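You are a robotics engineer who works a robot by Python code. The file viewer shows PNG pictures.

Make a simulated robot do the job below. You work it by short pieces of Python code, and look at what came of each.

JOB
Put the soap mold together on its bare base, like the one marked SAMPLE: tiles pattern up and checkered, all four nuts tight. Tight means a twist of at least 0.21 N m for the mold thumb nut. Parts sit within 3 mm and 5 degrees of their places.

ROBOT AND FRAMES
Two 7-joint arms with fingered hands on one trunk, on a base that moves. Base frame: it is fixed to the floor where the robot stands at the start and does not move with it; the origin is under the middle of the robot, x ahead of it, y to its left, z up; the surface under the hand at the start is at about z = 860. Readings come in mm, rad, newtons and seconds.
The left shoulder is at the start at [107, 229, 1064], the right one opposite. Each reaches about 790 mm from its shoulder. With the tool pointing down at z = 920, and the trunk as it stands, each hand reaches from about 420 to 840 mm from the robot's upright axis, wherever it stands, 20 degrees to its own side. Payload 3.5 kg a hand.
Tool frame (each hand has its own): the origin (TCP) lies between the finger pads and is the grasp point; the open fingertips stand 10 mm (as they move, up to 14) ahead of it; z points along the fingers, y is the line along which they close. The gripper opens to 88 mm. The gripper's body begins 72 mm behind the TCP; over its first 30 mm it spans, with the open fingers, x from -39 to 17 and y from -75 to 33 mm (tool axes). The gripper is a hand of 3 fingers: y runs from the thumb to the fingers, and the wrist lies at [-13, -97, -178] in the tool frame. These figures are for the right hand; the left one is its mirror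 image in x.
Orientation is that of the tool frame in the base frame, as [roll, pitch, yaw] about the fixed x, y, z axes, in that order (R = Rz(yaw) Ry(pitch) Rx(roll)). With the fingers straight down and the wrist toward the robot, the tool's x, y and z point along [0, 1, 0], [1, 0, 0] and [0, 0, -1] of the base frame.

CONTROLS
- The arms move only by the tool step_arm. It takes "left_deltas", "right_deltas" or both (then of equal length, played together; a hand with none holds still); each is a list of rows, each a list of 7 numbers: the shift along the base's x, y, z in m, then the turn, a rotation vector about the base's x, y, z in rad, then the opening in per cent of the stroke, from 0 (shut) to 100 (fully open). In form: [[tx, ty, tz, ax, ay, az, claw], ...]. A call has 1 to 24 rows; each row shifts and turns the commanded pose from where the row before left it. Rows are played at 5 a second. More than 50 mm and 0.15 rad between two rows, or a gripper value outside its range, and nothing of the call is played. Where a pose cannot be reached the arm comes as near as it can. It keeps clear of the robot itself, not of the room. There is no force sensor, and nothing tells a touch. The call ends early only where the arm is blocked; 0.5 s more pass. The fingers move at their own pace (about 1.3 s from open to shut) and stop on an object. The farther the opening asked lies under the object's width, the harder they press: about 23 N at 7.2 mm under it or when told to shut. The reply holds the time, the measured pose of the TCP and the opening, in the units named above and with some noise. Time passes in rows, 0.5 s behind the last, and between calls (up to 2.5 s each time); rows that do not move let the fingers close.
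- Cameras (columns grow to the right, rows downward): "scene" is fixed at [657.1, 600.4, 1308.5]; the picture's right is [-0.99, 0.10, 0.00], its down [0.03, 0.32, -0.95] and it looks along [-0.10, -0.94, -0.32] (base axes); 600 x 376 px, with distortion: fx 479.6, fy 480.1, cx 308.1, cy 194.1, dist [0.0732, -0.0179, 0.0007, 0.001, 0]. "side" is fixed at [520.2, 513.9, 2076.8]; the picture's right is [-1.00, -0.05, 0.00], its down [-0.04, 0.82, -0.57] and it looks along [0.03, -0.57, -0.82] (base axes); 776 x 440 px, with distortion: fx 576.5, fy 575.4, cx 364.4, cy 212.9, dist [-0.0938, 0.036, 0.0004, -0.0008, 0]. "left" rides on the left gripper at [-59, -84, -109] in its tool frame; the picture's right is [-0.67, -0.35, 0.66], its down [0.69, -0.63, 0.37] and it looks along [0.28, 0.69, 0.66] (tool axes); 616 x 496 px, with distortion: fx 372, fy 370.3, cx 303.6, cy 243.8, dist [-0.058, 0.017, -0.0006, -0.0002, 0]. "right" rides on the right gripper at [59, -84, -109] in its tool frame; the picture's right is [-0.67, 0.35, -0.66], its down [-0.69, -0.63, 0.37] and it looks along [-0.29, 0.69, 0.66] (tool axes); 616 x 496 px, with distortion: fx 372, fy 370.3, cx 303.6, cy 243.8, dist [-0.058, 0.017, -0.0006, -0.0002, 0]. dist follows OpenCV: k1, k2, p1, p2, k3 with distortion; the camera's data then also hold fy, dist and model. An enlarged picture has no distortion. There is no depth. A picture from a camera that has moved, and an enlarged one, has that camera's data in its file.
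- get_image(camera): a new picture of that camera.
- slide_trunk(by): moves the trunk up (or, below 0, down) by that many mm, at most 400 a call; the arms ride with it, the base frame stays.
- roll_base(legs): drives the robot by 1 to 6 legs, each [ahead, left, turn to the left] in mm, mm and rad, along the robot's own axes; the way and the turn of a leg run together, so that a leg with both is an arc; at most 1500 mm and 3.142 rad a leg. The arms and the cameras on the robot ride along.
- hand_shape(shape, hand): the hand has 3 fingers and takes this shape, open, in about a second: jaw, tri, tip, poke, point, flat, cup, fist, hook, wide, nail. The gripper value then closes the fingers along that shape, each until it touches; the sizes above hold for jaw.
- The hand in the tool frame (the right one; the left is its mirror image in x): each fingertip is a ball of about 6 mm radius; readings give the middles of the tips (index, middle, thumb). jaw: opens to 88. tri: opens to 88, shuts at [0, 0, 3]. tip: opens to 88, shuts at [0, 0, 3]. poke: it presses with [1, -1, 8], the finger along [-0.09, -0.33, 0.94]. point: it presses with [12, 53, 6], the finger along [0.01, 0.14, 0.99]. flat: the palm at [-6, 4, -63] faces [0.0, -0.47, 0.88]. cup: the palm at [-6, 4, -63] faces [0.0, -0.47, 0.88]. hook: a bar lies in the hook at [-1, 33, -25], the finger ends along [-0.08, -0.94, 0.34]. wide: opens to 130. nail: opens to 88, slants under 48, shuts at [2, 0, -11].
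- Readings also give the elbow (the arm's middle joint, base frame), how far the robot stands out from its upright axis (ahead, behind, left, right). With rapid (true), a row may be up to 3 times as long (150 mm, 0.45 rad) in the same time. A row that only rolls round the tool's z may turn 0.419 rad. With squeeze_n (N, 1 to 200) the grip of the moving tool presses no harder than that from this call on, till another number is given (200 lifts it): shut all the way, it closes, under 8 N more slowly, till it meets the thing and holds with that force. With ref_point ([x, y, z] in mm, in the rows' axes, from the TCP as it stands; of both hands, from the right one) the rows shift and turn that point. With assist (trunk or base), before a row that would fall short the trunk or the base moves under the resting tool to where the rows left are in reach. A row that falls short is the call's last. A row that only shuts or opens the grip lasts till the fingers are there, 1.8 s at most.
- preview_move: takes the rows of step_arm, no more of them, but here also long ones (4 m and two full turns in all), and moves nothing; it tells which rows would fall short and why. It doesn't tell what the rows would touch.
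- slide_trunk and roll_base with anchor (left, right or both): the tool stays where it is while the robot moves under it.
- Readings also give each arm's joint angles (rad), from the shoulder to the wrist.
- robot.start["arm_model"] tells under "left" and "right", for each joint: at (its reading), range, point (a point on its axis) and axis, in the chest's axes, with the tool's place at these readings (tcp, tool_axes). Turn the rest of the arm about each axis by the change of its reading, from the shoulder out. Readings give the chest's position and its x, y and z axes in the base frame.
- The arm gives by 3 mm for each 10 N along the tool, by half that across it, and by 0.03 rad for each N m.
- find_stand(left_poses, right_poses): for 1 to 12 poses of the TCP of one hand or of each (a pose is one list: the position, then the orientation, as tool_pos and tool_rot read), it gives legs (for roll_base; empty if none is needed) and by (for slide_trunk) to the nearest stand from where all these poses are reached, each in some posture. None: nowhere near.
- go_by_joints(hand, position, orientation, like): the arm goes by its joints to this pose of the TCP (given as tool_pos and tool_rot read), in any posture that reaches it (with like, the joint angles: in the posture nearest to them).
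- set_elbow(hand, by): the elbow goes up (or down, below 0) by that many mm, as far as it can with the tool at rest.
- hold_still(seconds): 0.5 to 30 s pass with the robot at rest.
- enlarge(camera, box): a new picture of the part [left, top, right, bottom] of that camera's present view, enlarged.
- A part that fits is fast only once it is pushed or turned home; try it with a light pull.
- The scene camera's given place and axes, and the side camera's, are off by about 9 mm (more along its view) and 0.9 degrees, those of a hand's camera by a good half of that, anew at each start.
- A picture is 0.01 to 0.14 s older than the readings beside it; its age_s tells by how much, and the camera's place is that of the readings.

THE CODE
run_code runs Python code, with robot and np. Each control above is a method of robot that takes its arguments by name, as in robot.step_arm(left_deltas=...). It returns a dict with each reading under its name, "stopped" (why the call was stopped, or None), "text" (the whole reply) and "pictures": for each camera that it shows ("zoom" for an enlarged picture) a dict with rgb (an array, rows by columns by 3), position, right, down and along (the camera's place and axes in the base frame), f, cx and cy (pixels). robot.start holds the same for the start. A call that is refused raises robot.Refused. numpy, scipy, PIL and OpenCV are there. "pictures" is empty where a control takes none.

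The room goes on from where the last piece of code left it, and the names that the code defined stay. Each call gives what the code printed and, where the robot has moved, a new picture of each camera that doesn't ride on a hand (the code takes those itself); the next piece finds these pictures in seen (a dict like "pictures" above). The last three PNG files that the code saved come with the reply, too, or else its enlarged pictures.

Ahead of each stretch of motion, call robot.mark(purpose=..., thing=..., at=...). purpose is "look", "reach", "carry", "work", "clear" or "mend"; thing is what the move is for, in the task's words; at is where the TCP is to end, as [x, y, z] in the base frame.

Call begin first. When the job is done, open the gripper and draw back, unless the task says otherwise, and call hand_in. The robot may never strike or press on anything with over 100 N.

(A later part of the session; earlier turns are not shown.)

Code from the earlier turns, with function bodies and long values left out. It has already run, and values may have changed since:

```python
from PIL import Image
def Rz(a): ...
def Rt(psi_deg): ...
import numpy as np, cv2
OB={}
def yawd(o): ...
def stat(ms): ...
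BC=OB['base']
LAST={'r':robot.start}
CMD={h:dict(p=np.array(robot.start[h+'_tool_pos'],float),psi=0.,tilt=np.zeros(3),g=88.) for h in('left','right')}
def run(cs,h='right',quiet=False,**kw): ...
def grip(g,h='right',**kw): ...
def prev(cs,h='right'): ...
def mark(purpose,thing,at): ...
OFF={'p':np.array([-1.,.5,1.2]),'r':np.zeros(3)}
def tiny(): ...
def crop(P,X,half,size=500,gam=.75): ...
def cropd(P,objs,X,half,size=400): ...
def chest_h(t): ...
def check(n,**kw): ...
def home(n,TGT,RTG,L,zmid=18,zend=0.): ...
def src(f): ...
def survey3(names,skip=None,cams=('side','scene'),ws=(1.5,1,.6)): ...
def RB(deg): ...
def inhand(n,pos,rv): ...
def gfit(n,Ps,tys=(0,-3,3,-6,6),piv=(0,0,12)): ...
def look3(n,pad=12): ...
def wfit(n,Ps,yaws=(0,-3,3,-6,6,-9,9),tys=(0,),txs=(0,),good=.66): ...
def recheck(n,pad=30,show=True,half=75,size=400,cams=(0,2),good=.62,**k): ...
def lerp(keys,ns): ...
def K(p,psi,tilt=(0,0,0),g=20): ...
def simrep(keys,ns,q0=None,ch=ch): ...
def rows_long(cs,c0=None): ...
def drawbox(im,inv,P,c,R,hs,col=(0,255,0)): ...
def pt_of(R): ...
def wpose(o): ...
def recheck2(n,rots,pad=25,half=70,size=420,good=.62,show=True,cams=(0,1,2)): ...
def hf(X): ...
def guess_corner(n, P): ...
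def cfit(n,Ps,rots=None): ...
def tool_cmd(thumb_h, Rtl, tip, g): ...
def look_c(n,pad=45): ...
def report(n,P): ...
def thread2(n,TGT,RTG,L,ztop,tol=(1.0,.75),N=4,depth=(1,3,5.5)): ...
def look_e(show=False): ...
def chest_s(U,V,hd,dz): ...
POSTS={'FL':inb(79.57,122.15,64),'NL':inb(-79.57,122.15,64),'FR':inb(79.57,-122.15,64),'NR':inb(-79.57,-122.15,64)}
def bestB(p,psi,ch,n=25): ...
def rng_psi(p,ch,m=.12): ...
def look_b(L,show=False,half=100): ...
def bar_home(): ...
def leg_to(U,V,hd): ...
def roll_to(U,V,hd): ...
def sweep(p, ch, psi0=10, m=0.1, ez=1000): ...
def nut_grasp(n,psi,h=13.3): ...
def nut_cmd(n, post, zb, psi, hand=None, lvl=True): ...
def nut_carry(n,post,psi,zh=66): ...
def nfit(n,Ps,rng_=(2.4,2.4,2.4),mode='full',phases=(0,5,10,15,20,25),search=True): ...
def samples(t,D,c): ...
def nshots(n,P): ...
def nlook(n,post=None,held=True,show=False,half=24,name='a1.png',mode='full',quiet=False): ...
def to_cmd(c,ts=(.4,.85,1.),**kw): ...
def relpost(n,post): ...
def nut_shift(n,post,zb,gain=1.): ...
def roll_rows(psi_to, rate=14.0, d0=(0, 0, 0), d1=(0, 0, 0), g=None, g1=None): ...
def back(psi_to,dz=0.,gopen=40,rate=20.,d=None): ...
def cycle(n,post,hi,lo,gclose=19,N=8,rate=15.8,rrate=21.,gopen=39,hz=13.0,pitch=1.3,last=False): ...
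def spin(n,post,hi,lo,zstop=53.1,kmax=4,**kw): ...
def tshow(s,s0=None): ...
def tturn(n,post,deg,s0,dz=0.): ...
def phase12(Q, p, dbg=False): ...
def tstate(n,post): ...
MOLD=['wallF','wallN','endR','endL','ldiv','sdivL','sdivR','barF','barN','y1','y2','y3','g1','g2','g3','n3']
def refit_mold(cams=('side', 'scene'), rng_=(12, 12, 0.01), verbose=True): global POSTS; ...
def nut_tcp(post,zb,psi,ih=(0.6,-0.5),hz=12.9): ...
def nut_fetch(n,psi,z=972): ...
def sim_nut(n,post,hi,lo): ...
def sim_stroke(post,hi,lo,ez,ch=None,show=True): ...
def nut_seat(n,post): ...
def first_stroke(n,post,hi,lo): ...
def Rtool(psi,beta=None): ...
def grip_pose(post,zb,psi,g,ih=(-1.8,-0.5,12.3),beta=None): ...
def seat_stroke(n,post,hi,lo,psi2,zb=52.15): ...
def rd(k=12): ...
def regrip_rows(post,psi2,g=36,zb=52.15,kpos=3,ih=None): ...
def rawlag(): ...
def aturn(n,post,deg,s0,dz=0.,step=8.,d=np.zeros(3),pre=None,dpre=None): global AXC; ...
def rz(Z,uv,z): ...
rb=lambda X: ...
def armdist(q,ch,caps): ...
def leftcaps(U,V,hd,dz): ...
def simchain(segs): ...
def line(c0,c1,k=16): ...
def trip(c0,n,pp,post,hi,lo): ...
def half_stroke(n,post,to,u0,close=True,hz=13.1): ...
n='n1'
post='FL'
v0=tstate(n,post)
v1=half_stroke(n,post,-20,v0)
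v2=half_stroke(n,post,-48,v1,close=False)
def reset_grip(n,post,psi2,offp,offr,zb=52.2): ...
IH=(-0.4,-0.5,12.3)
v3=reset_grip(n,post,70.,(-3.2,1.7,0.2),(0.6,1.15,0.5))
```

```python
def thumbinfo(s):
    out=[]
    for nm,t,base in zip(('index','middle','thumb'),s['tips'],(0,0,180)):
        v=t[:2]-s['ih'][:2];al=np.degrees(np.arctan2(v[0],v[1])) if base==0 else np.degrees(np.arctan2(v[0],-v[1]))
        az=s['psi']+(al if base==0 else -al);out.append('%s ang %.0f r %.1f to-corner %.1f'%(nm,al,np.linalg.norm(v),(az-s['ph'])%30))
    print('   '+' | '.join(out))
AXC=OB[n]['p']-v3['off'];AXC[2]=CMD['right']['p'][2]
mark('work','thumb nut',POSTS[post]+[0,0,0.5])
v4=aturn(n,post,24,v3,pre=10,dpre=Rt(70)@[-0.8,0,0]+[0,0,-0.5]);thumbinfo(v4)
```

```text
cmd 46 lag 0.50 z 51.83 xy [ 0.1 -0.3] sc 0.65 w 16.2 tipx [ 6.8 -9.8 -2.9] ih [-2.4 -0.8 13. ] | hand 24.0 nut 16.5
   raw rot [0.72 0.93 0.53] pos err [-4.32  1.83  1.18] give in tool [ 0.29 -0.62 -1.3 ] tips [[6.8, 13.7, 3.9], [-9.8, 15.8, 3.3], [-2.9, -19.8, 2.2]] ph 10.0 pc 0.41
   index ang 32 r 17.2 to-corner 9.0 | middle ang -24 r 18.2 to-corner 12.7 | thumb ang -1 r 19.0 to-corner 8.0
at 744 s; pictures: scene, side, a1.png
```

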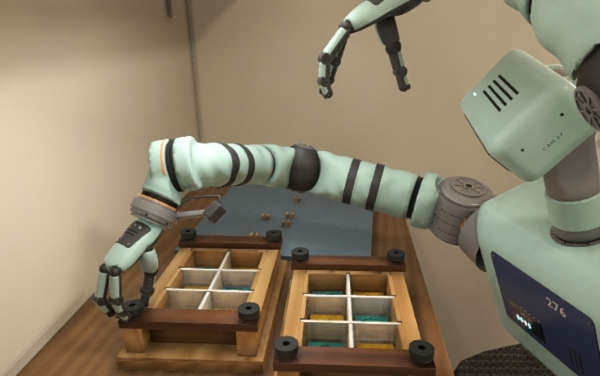

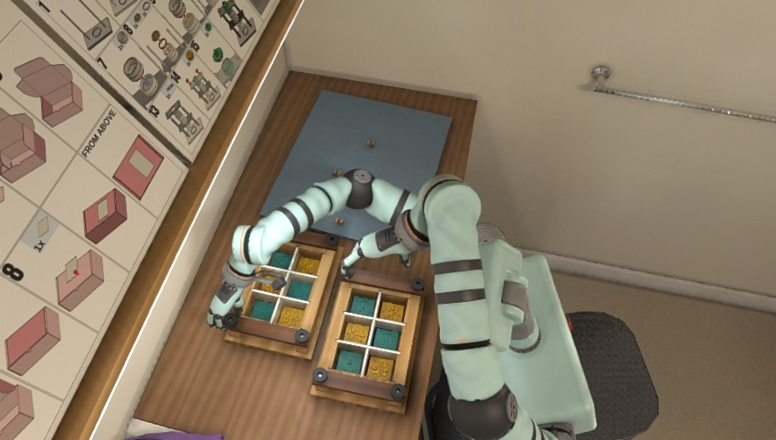

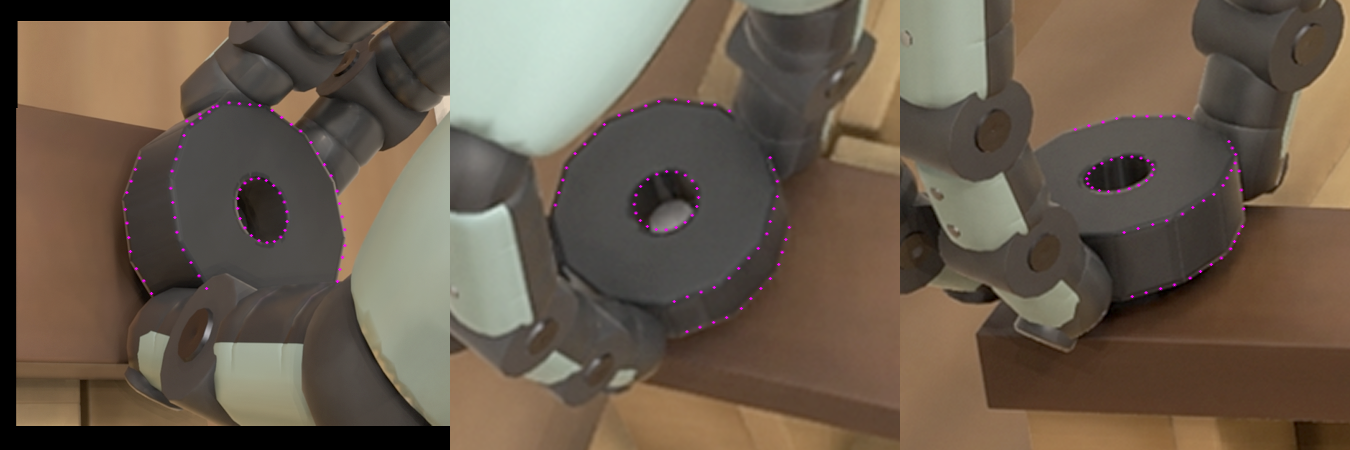

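```python
v5=aturn(n,post,16,v4,d=Rt(v4['cmd'])@[-1.0,0,0]);thumbinfo(v5)
```

```text
cmd 30 lag 0.83 z 51.76 xy [-0.  -0.3] sc 0.58 w 15.8 tipx [ 9.3 -9.7 -1.8] ih [-1.4 -0.9 13.1] | hand 16.0 nut 10.5
   raw rot [1.34 0.59 0.72] pos err [-3.8   2.35  1.88] give in tool [ 0.3   0.03 -2.  ] tips [[9.3, 12.7, 4.4], [-9.7, 16.2, 3.4], [-1.8, -18.6, 3.3]] ph 29.5 pc 0.36
   index ang 38 r 17.3 to-corner 9.5 | middle ang -26 r 19.0 to-corner 5.4 | thumb ang -1 r 17.7 to-corner 2.8
at 745 s; pictures: scene, side, a1.png
```

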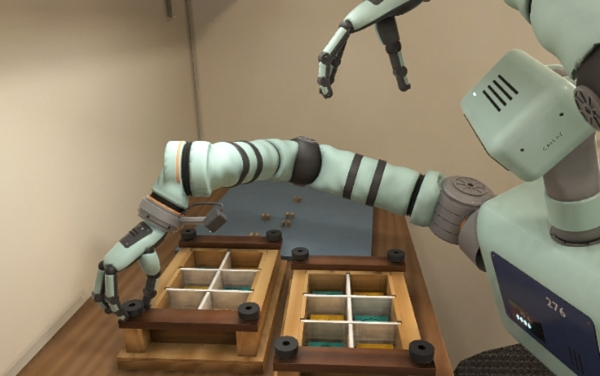

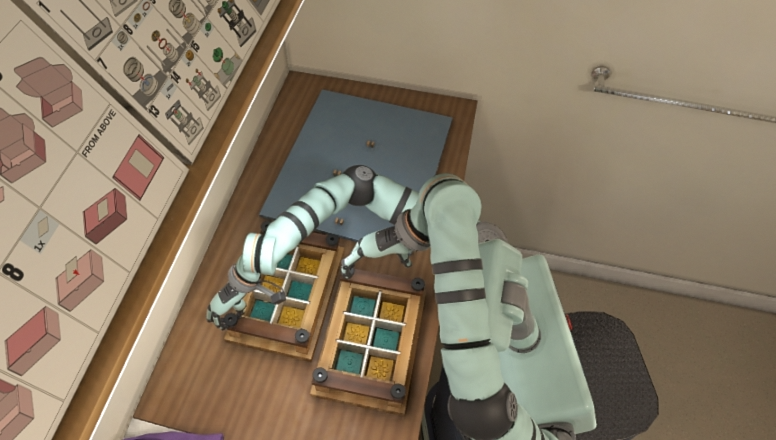

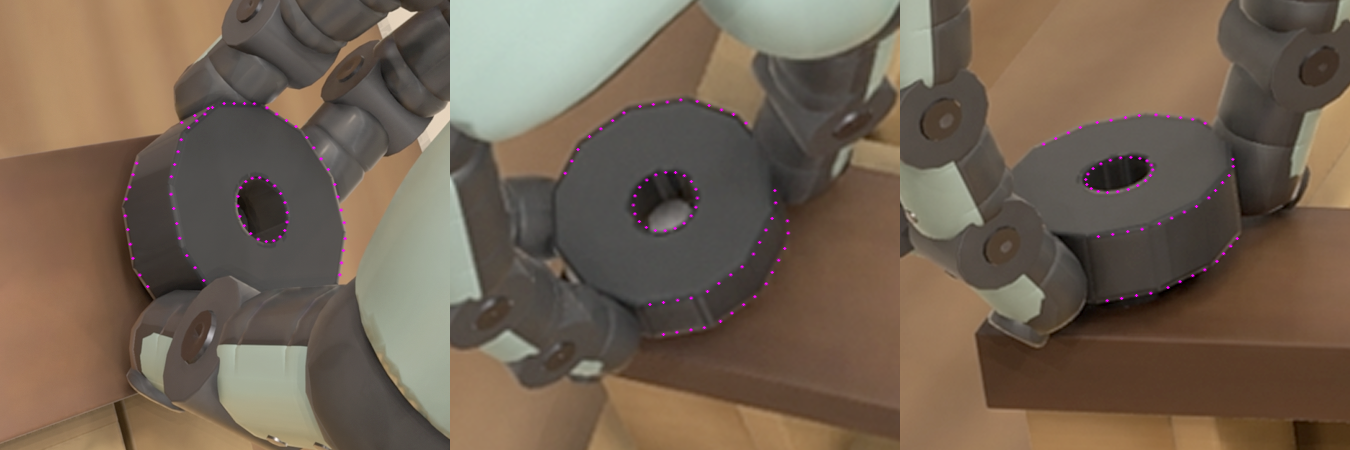

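```python
NBIAS=np.array([-0.1,-0.3,0]);IH=(0.5,-0.5,12.2)
v6=reset_grip(n,post,72.,(-3.6,1.6,0.6),(0.5,1.1,0.5),zb=52.0);RAW0=rawlag()
```

```text
7 every row is in reach
t747.6 p [838.9  22.  943. ] err [-2.5   3.14 -0.62] rot [0.72 1.27 0.72] w 35.2 q [ 1.89  0.96 -1.02  1.07  2.35 -1.53 -0.1 ] elb [ 624. -126. 1035.] 
cmd 72 lag 0.74 z 52.06 xy [-0.4 -0.1] sc 0.59 w 35.2 tipx [ 4.9 -8.8  0.3] ih [ 0.6 -2.1 11.5]
29.5 0.5644468019392279 {'p': array([-3.43,  2.99,  0.06]), 'r': array([0.79, 1.31, 0.81])} (array([0.72, 1.27, 0.72]), array([-2.5 ,  3.14, -0.62]))
at 748 s; pictures: scene, side, a1.png
```

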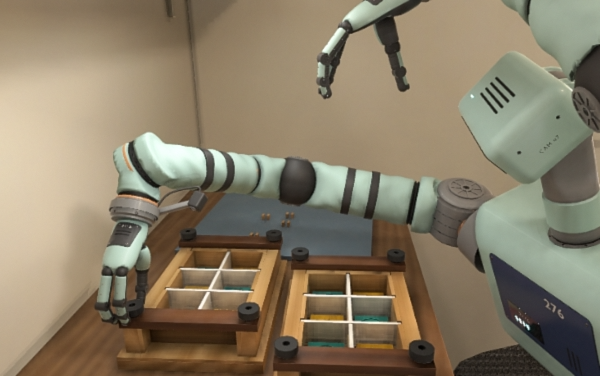

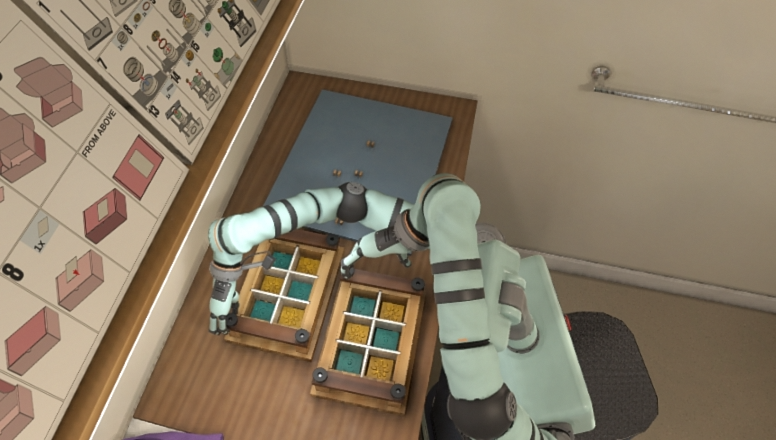

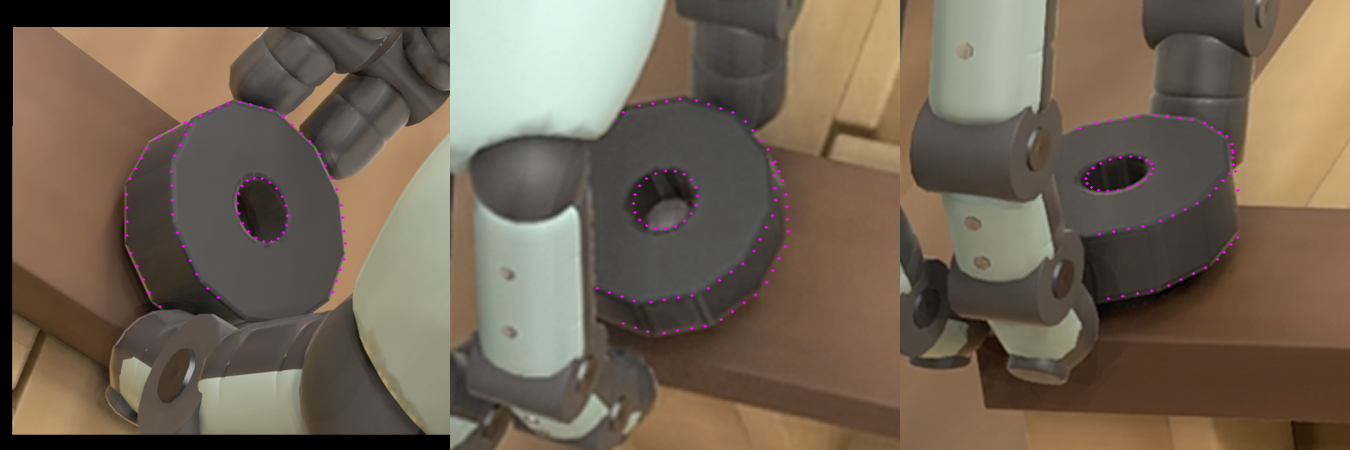

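```python
dp_=Rt(72)@[0,-1.1,0]+[0,0,0.5]
AXC=OB[n]['p']-v6['off'];AXC[2]=CMD['right']['p'][2]
v7=aturn(n,post,24,v6,pre=10,dpre=dp_);thumbinfo(v7)
```

```text
cmd 48 lag 0.52 z 51.66 xy [ 0.  -0.5] sc 0.61 w 19.7 tipx [ 5.2 -9.3 -6. ] ih [-1.  -0.5 12.5] | hand 24.0 nut 1.5
   raw rot [1.17 1.03 0.71] pos err [-3.8   2.41  0.68] give in tool [ 0.48 -1.42 -1.3 ] tips [[5.2, 17.0, 3.1], [-9.3, 16.0, 2.2], [-6.0, -17.0, 1.8]] ph 28.0 pc 0.38
   index ang 20 r 18.5 to-corner 10.2 | middle ang -27 r 18.4 to-corner 23.9 | thumb ang -17 r 17.3 to-corner 7.3
at 750 s; pictures: scene, side, a1.png
```

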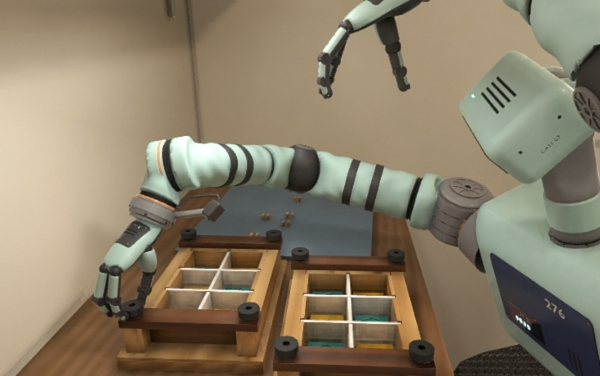

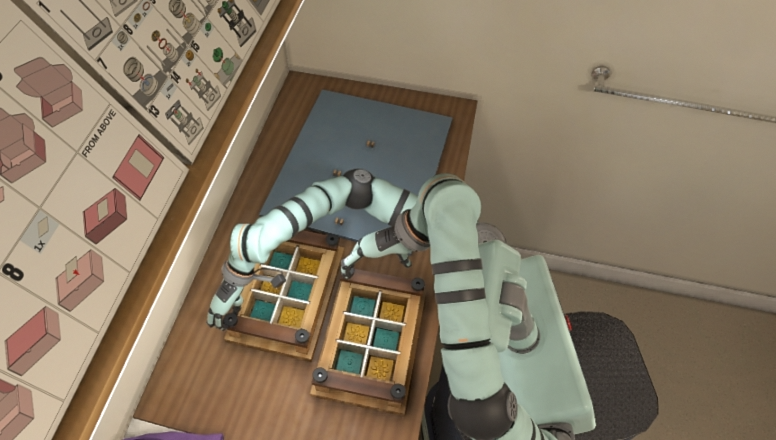

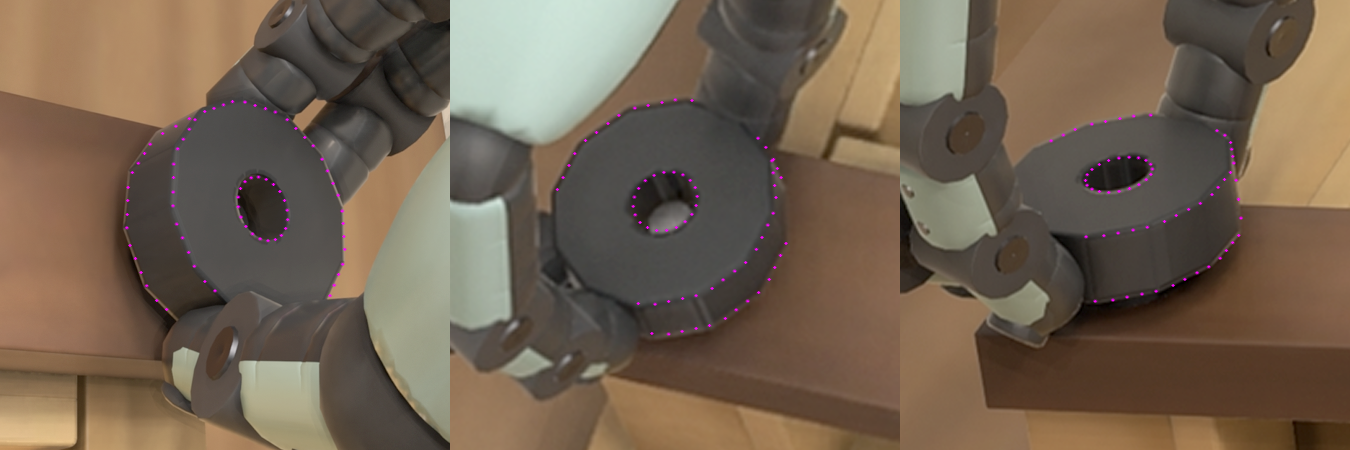

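```python
v8=aturn(n,post,8,v7,d=Rt(v7['cmd'])@[-0.4,0,0]);thumbinfo(v8)
```

```text
cmd 40 lag 0.32 z 51.84 xy [ 0.2 -0.2] sc 0.63 w 18.7 tipx [  3.2 -10.4  -3.1] ih [ 3.9  0.4 12.2] | hand 8.0 nut 0.0
   raw rot [1.15 0.94 0.29] pos err [-2.05  0.02  0.38] give in tool [-2.68 -1.67 -1.  ] tips [[3.2, 16.8, 3.6], [-10.4, 13.3, 2.1], [-3.1, -16.5, 1.8]] ph 28.0 pc 0.46
   index ang -2 r 16.4 to-corner 10.1 | middle ang -48 r 19.2 to-corner 24.5 | thumb ang -22 r 18.3 to-corner 4.7
at 750 s; pictures: scene, side, a1.png
```

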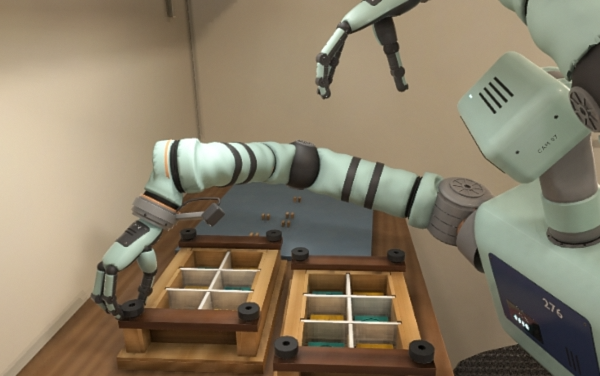

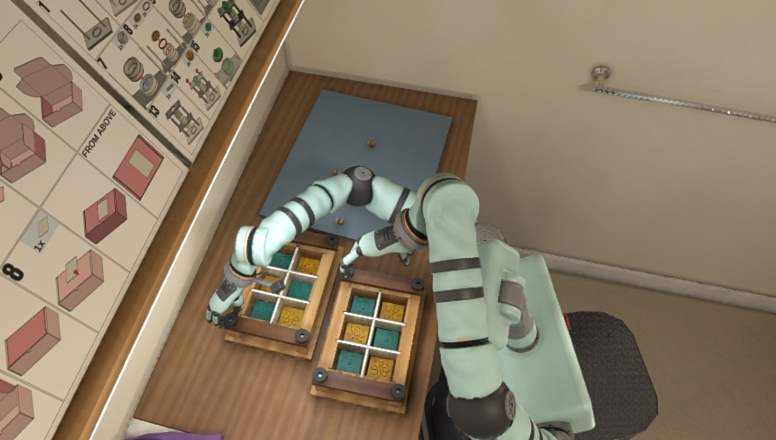

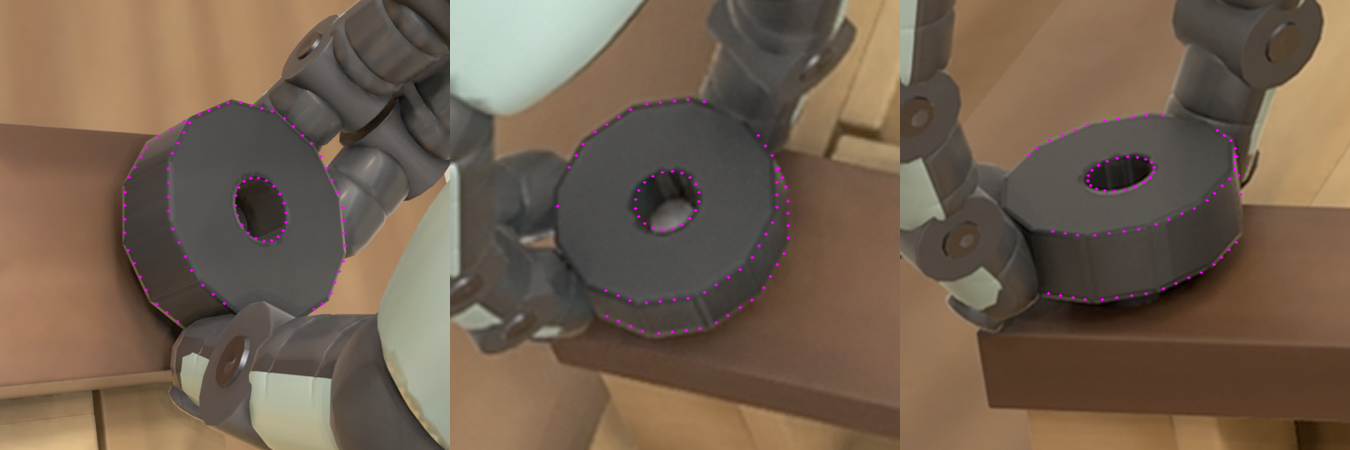

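```python
NBIAS=np.array([0.,-0.3,0]);IH=(-0.8,-0.5,12.2)
OFF['p']=np.array([-3.6,2.3,0.6]);OFF['r']=np.array([1.1,0.9,0.5])
c1=grip_pose(post,51.9,40.5,34,ih=IH);c0=CMD['right'];print(c0,c1)
mark('mend','thumb nut',c1['p']+OFF['p'])
r=run([dict(c0,g=38),dict(c1,g=38)]);v9=tstate(n,post);tshow(v9,v8);print(v9['ph'],OFF,rawlag());RAW0=rawlag()
Pb=refit_mold();v9=tstate(n,post);tshow(v9);print(v9['ph'],OFF)
Image.fromarray(np.hstack([cropd(Q,[OB[n]],OB[n]['p']+[0,0,7],30,450) for Q in v9['Ps']])).save('a1.png')
```

```text
{'p': array([841.35,  17.08, 944.12]), 'psi': 40.05099254692941, 'tilt': array([ 0.01, -0.05, -0.  ]), 'g': 10} {'p': array([840.68,  18.78, 943.52]), 'psi': 40.56165989446998, 'tilt': array([ 0.01, -0.05, -0.  ]), 'g': 34}
t752.0 p [837.2  21.9 943.9] err [-3.48  3.12  0.38] rot [1.13 0.78 0.25] w 37.5 q [ 1.97  1.08 -1.2   1.39  1.94 -1.31  0.62] elb [ 616. -161. 1056.] 
cmd 41 lag 0.29 z 51.94 xy [ 0.2 -0.3] sc 0.62 w 37.5 tipx [  5.4 -10.3   0. ] ih [-0.8 -0.8 12.2] | hand -0.5 nut 1.5
26.5 {'p': array([-3.63,  2.14,  0.66]), 'r': array([1.32, 0.64, 0.36])} (array([1.13, 0.78, 0.25]), array([-3.48,  3.12,  0.38]))
base [737.72 -85.92 880.  ] -10.03 moved [ 0.01 -0.01  0.  ] 0.00 sc 0.74
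cmd 41 lag 0.28 z 51.93 xy [ 0.1 -0.3] sc 0.61 w 37.5 tipx [  5.4 -10.3   0. ] ih [-0.8 -0.9 12.1]
27.5 {'p': array([-3.58,  2.19,  0.55]), 'r': array([1.24, 0.64, 0.34])}
at 752 s; pictures: scene, side, a1.png
```

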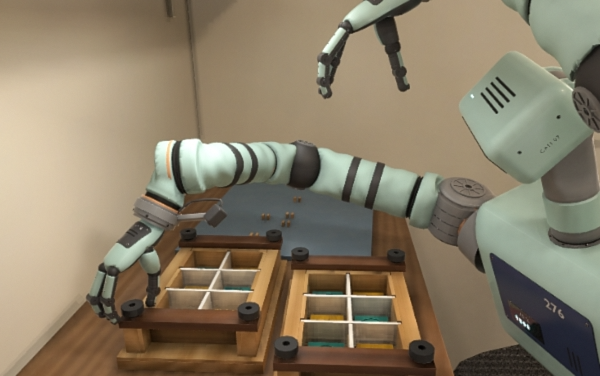

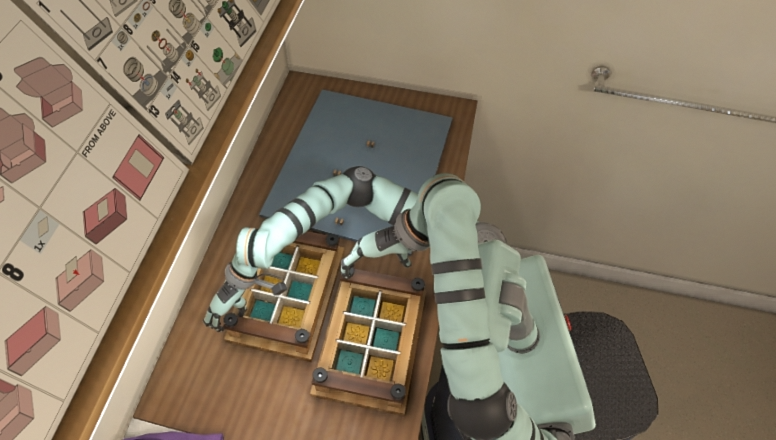

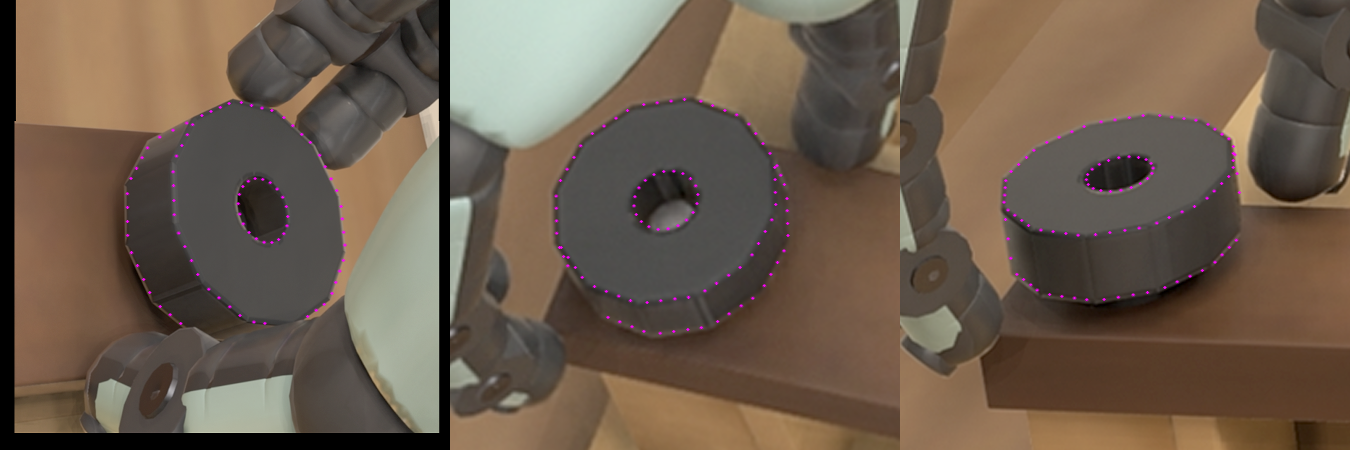

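```python
AXC=OB[n]['p']-v9['off'];AXC[2]=CMD['right']['p'][2]
mark('work','thumb nut',POSTS[post]+[0,0,0.5])
v10=aturn(n,post,24,v9,pre=10);thumbinfo(v10)
```

```text
cmd 17 lag 0.79 z 51.78 xy [ 1.3 -1.3] sc 0.53 w 12.5 tipx [ 6.1 -8.2 -3. ] ih [-6.4 -0.2 12.8] | hand 24.0 nut 23.5
   raw rot [1.3  0.42 0.64] pos err [-4.33  4.17  2.18] give in tool [ 1.25 -0.52 -1.8 ] tips [[6.1, 9.7, 3.4], [-8.2, 13.5, 3.5], [-3.0, -16.1, 1.8]] ph 4.0 pc 0.12
   index ang 52 r 15.9 to-corner 5.0 | middle ang -8 r 13.8 to-corner 5.7 | thumb ang 12 r 16.3 to-corner 1.4
at 754 s; pictures: scene, side, a1.png
```

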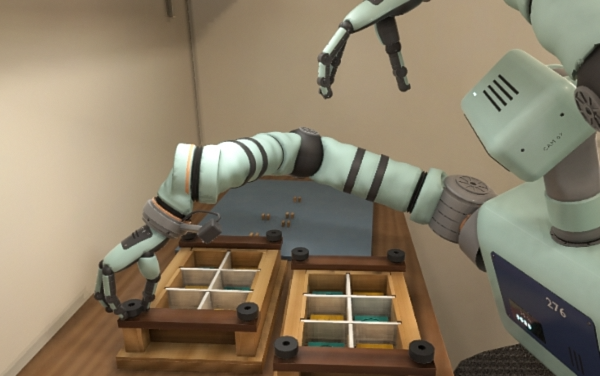

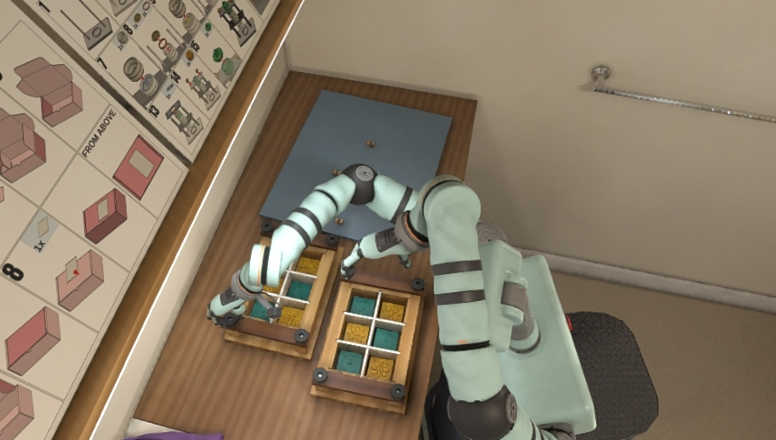

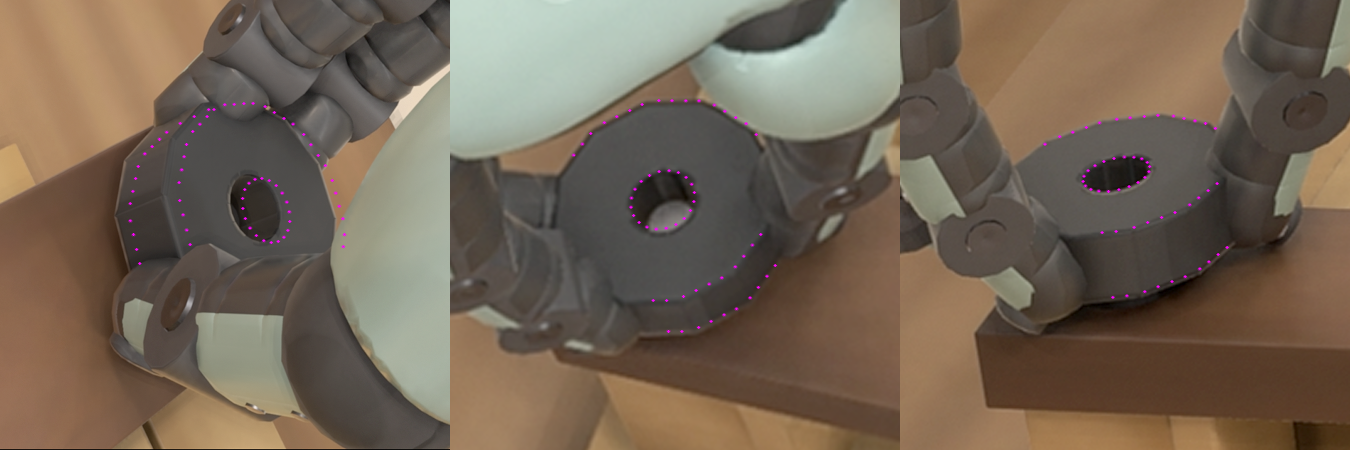

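```python
OB[n]['p']=POSTS[post]+BC['R']@[0.1,-0.3,0]+[0,0,51.9-64]
Pb=refit_mold();v10=tstate(n,post);tshow(v10,v9);print(v10['ph'],v10['pc'],yawd(OB[n])%30,OFF);thumbinfo(v10)
Image.fromarray(np.hstack([cropd(Q,[OB[n]],OB[n]['p']+[0,0,7],24,450) for Q in v10['Ps']])).save('a1.png')
Image.fromarray(np.vstack([np.hstack([crop(Q,OB[n]['p']+[0,0,7],20,450)[0] for Q in v['Ps']]) for v in(v9,v10)])).save('a2.png')
```

```text
base [738.22 -86.4  880.  ] -10.37 moved [ 0.5  -0.49  0.  ] -0.34 sc 0.74
cmd 17 lag 0.51 z 51.93 xy [-0.2 -0.2] sc 0.63 w 12.5 tipx [ 6.1 -8.2 -3. ] ih [-4.9 -0.8 12.8] | hand 24.0 nut 7.5
20.0 0.3206996144297249 20.50100845374125 {'p': array([-4.02,  5.16,  1.18]), 'r': array([1.28, 0.26, 0.57])}
   index ang 46 r 15.2 to-corner 13.3 | middle ang -13 r 14.7 to-corner 14.0 | thumb ang 7 r 15.4 to-corner 20.1
at 754 s; pictures: a1.png, a2.png
```

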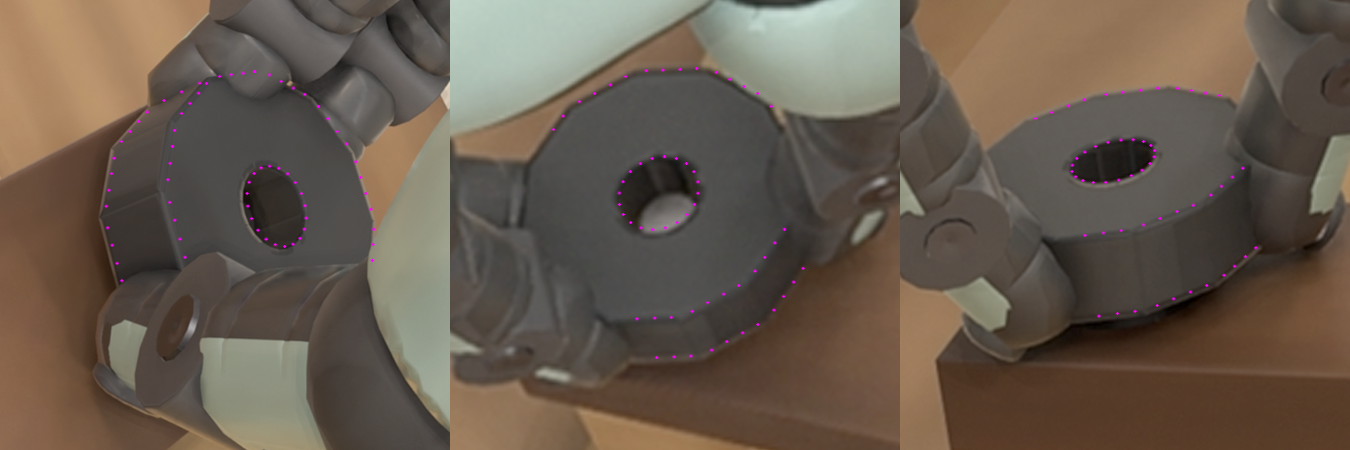

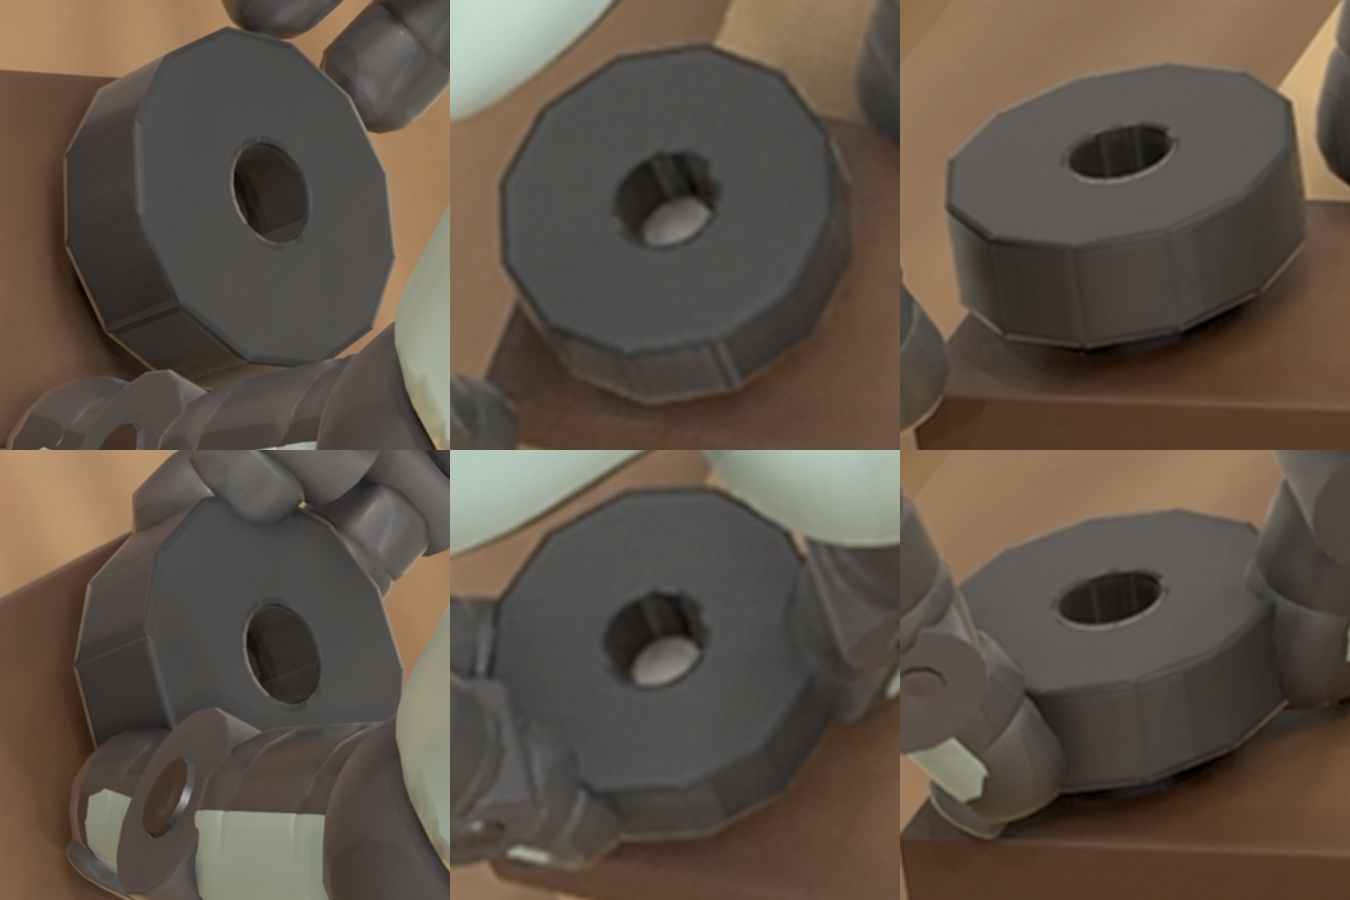

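```python
La=rawlag()
r=grip(41);v11=tstate(n,post);tshow(v11,v10);Lb=rawlag();print(La,Lb,OFF,v11['ph'])
print('spring-back raw %.2f cam %.2f deg'%(La[0][2]-Lb[0][2],v10['psi']-v11['psi']))
Pb=refit_mold();v11=tstate(n,post);tshow(v11);print(v11['ph'],v11['pc'],yawd(OB[n])%30,OFF);tiny()
```

```text
t755.2 p [837.8  19.3 944.8] err [-3.23  0.47  1.28] rot [1.22 0.28 0.36] w 40.3 q [ 2.09  1.06 -1.37  1.48  1.75 -1.41  1.24] elb [ 613. -146. 1085.] 
cmd 17 lag 0.34 z 51.77 xy [ 0.3 -0.4] sc 0.66 w 40.3 tipx [ 5.3 -9.3 -0.7] ih [-2.4  0.  13.2] | hand 0.0 nut 0.0
(array([1.3 , 0.42, 0.64]), array([-4.33,  4.17,  2.18])) (array([1.22, 0.28, 0.36]), array([-3.23,  0.47,  1.28])) {'p': array([-3.66,  2.3 ,  1.42]), 'r': array([1.31, 0.33, 0.4 ])} 20.0
spring-back raw 0.28 cam 0.17 deg
base [738.22 -86.41 880.  ] -10.38 moved [ 0.01 -0.01  0.  ] -0.00 sc 0.75
cmd 17 lag 0.36 z 51.87 xy [ 0.2 -0.2] sc 0.67 w 40.3 tipx [ 5.3 -9.3 -0.7] ih [-2.5  0.1 13.3]
20.0 0.4488992048189396 20.79446794235335 {'p': array([-3.73,  2.53,  1.64]), 'r': array([1.32, 0.39, 0.42])}
at 763 s; pictures: scene, side
```

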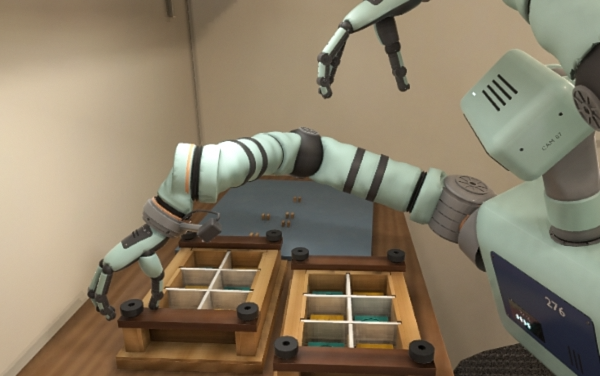

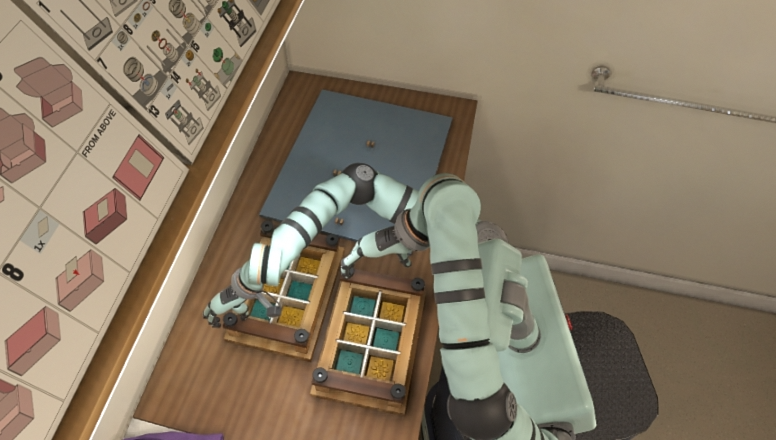

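```python
NBIAS=np.array([0.15,-0.25,0]);IH=(-0.1,-0.5,12.1)
OFF['p']=np.array([-3.6,2.3,0.9]);OFF['r']=np.array([1.25,0.6,0.35])
cs=regrip_rows(post,33.,kpos=3,zb=51.9);assert prev(cs)
mark('work','thumb nut',cs[-1]['p']+OFF['p'])
r=run(cs);v12=tstate(n,post);tshow(v12);print(v12['ph'],v12['pc'],OFF);RAW0=rawlag();print(RAW0)
Image.fromarray(np.hstack([cropd(Q,[OB[n]],OB[n]['p']+[0,0,7],30,450) for Q in v12['Ps']])).save('a1.png')
```

```text
3 every row is in reach
t766.1 p [838.4  18.5 944.1] err [-4.09  1.36  0.98] rot [0.99 0.79 0.7 ] w 32.4 q [ 2.    1.08 -1.26  1.42  1.87 -1.31  0.8 ] elb [ 612. -158. 1067.] 
cmd 33 lag 0.54 z 51.86 xy [-0.  -0.2] sc 0.60 w 32.4 tipx [ 4.9 -8.5 -0.4] ih [ 0.9 -0.7 12.1]
24.0 0.28364527031689585 {'p': array([-3.34,  1.42,  0.89]), 'r': array([0.97, 0.77, 0.59])}
(array([0.99, 0.79, 0.7 ]), array([-4.09,  1.36,  0.98]))
at 768 s; pictures: scene, side, a1.png
```

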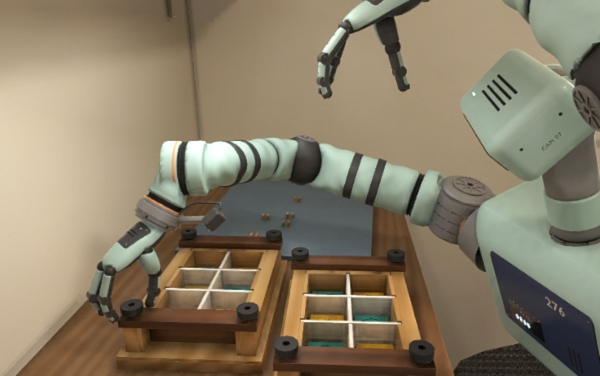

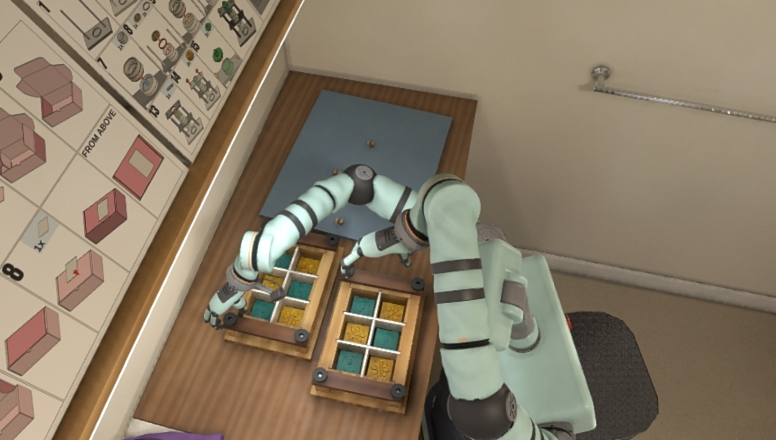

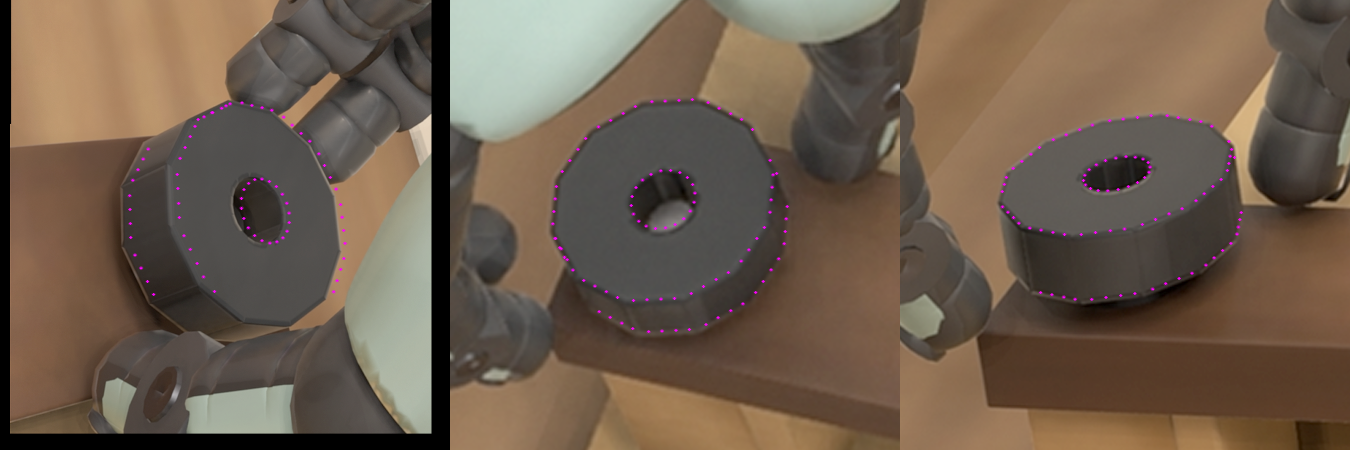

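```python
def ih_cam(s):
    o=OB[n];p0,R0,sc=o['p'].copy(),o['R'].copy(),o['score'];P=LAST['P']
    o['R']=Rz(np.radians(yawd(o)));ms=nfit(n,s['Ps'][:1],mode='xyy',rng_=(2.4,2.4,.01));ih=P['tR'].T@(o['p']-P['tp']);ph=phase12(s['Ps'][0],o['p']);sc1=o['score'];y=yawd(o)%30
    im=cropd(s['Ps'][0],[o],o['p']+[0,0,7],24,450)
    o['p'],o['R'],o['score']=p0,R0,sc;return ih,ph,y,sc1,im
ih,ph,y_,sc,im=ih_cam(v12);print(ih,ph,y_,sc,POSTS[post],LAST['r']['right_tool_pos'],LAST['P']['tp'],stat(LAST['P']['ms']))
Image.fromarray(np.hstack([im]+[crop(v['Ps'][0],OB[n]['p']+[0,0,7],30,450)[0] for v in(v12,v9)])).save('a1.png')
```

```text
[ 1.83 -1.57 12.1 ] (np.float64(21.0), np.float64(0.4864581306093814)) 20.894960134293655 0.8526803807614428 [838.49  19.41 944.  ] [838.4, 18.5, 944.1] [839.14  18.57 944.01] n=195/221 med=0.08 in=91%
at 768 s; pictures: a1.png
```

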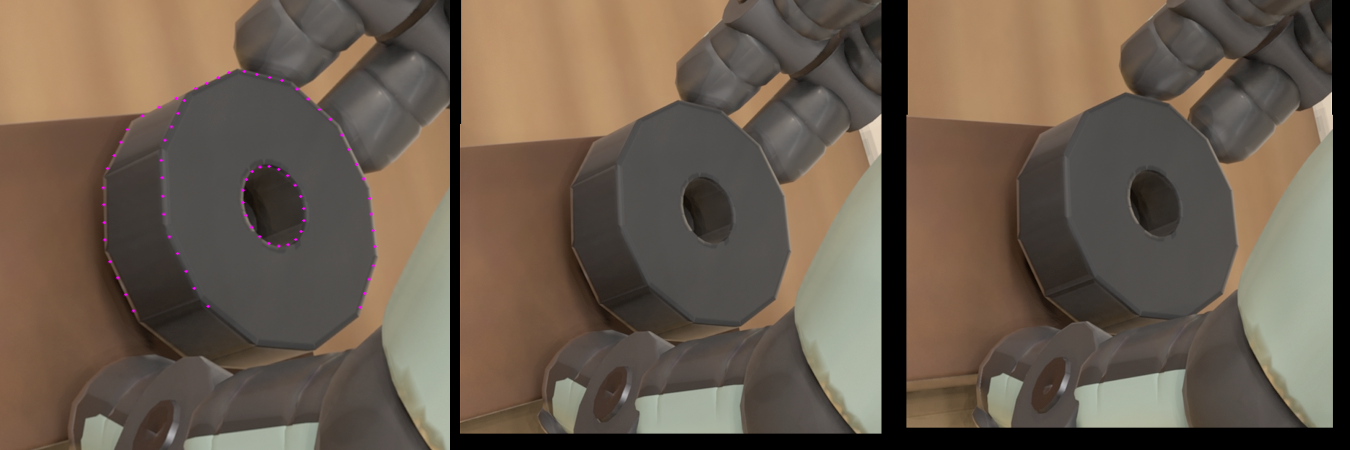

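```python
v12['ph']=20.8
dp_=Rt(33)@[1.5,-0.6,0]+[0,0,-0.2]
# turn about the nut's axis as the hand camera sees it
AXC=CMD['right']['p']+LAST['P']['tR']@[1.4,-1.2,3.0]
v13=aturn(n,post,24,v12,pre=10,dpre=dp_)
ih,ph,y_,sc,im=ih_cam(v13);print('cam only',ih,ph,y_,sc);thumbinfo(dict(v13,ih=ih,ph=ph[0]))
```

```text
cmd 9 lag 0.40 z 52.03 xy [-0.1 -0. ] sc 0.70 w 22.1 tipx [ 5.7 -9.3 -6.3] ih [-1.4  0.6 12.9] | hand 24.0 nut 1.3
   raw rot [1.38 0.11 0.64] pos err [-4.89  1.3   2.48] give in tool [ 0.07 -0.8  -1.5 ] tips [[5.7, 15.8, 2.9], [-9.3, 17.2, 3.0], [-6.3, -17.4, 1.3]] ph 19.5 pc 0.38
cam only [-1.38  0.55 12.89] (np.float64(19.5), np.float64(0.3788460238057694)) 19.690898402153437 0.7801963944757693
   index ang 25 r 16.8 to-corner 14.9 | middle ang -25 r 18.4 to-corner 24.5 | thumb ang -15 r 18.6 to-corner 5.3
at 772 s; pictures: scene, side, a1.png
```

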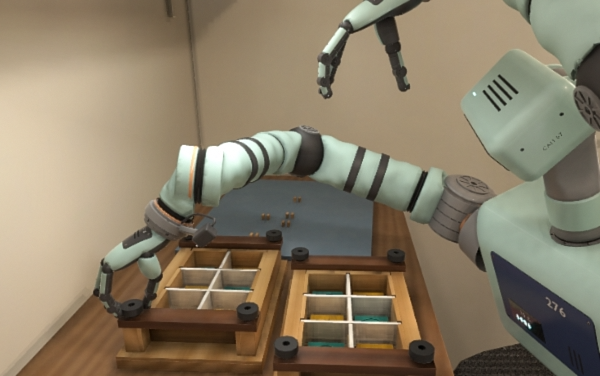

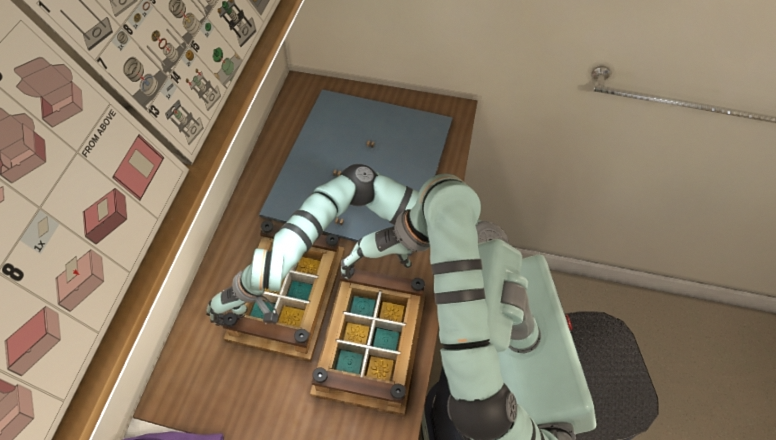

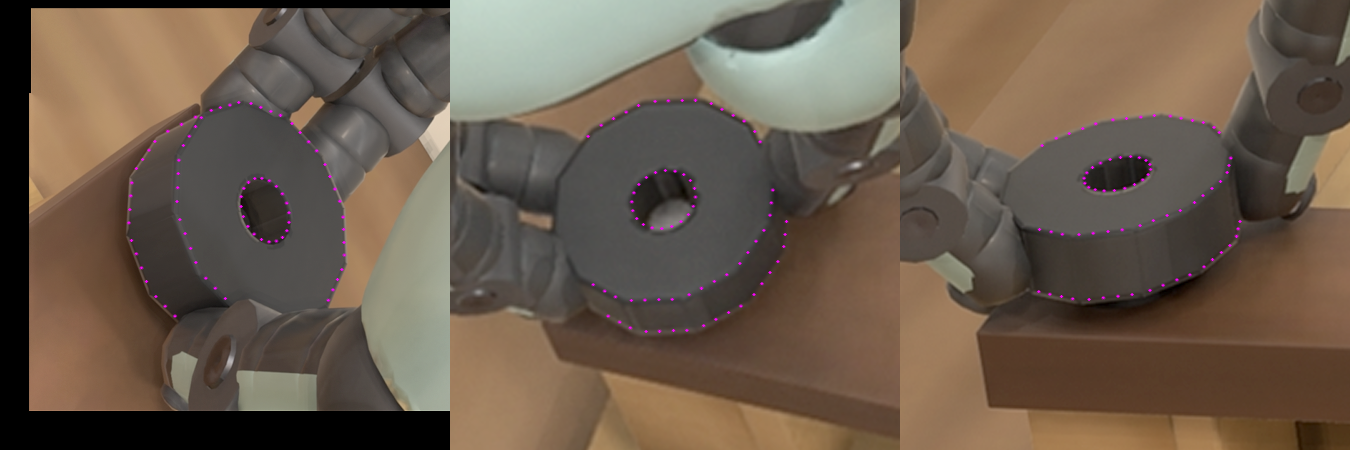

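```python
v14=aturn(n,post,9,v13,step=5.)
ih,ph,y_,sc,im=ih_cam(v14);print('cam only',ih,ph,y_,sc);thumbinfo(dict(v14,ih=ih,ph=ph[0]))
```

```text
cmd 0 lag 0.91 z 52.05 xy [0.1 0. ] sc 0.66 w 21.6 tipx [ 5.7 -9.3 -6.3] ih [-1.   0.8 12.8] | hand 9.0 nut 6.0
   raw rot [1.38 0.01 0.98] pos err [-4.71  1.18  2.38] give in tool [-0.18 -0.62 -1.4 ] tips [[5.7, 15.8, 2.9], [-9.3, 15.6, 3.2], [-6.3, -17.4, 1.3]] ph 13.5 pc 0.36
cam only [-0.98  0.62 12.84] (np.float64(14.0), np.float64(0.37197624474375673)) 15.099309722974112 0.7679181824438907
   index ang 24 r 16.6 to-corner 10.7 | middle ang -29 r 17.1 to-corner 17.9 | thumb ang -16 r 18.8 to-corner 3.4
at 773 s; pictures: scene, side, a1.png
```

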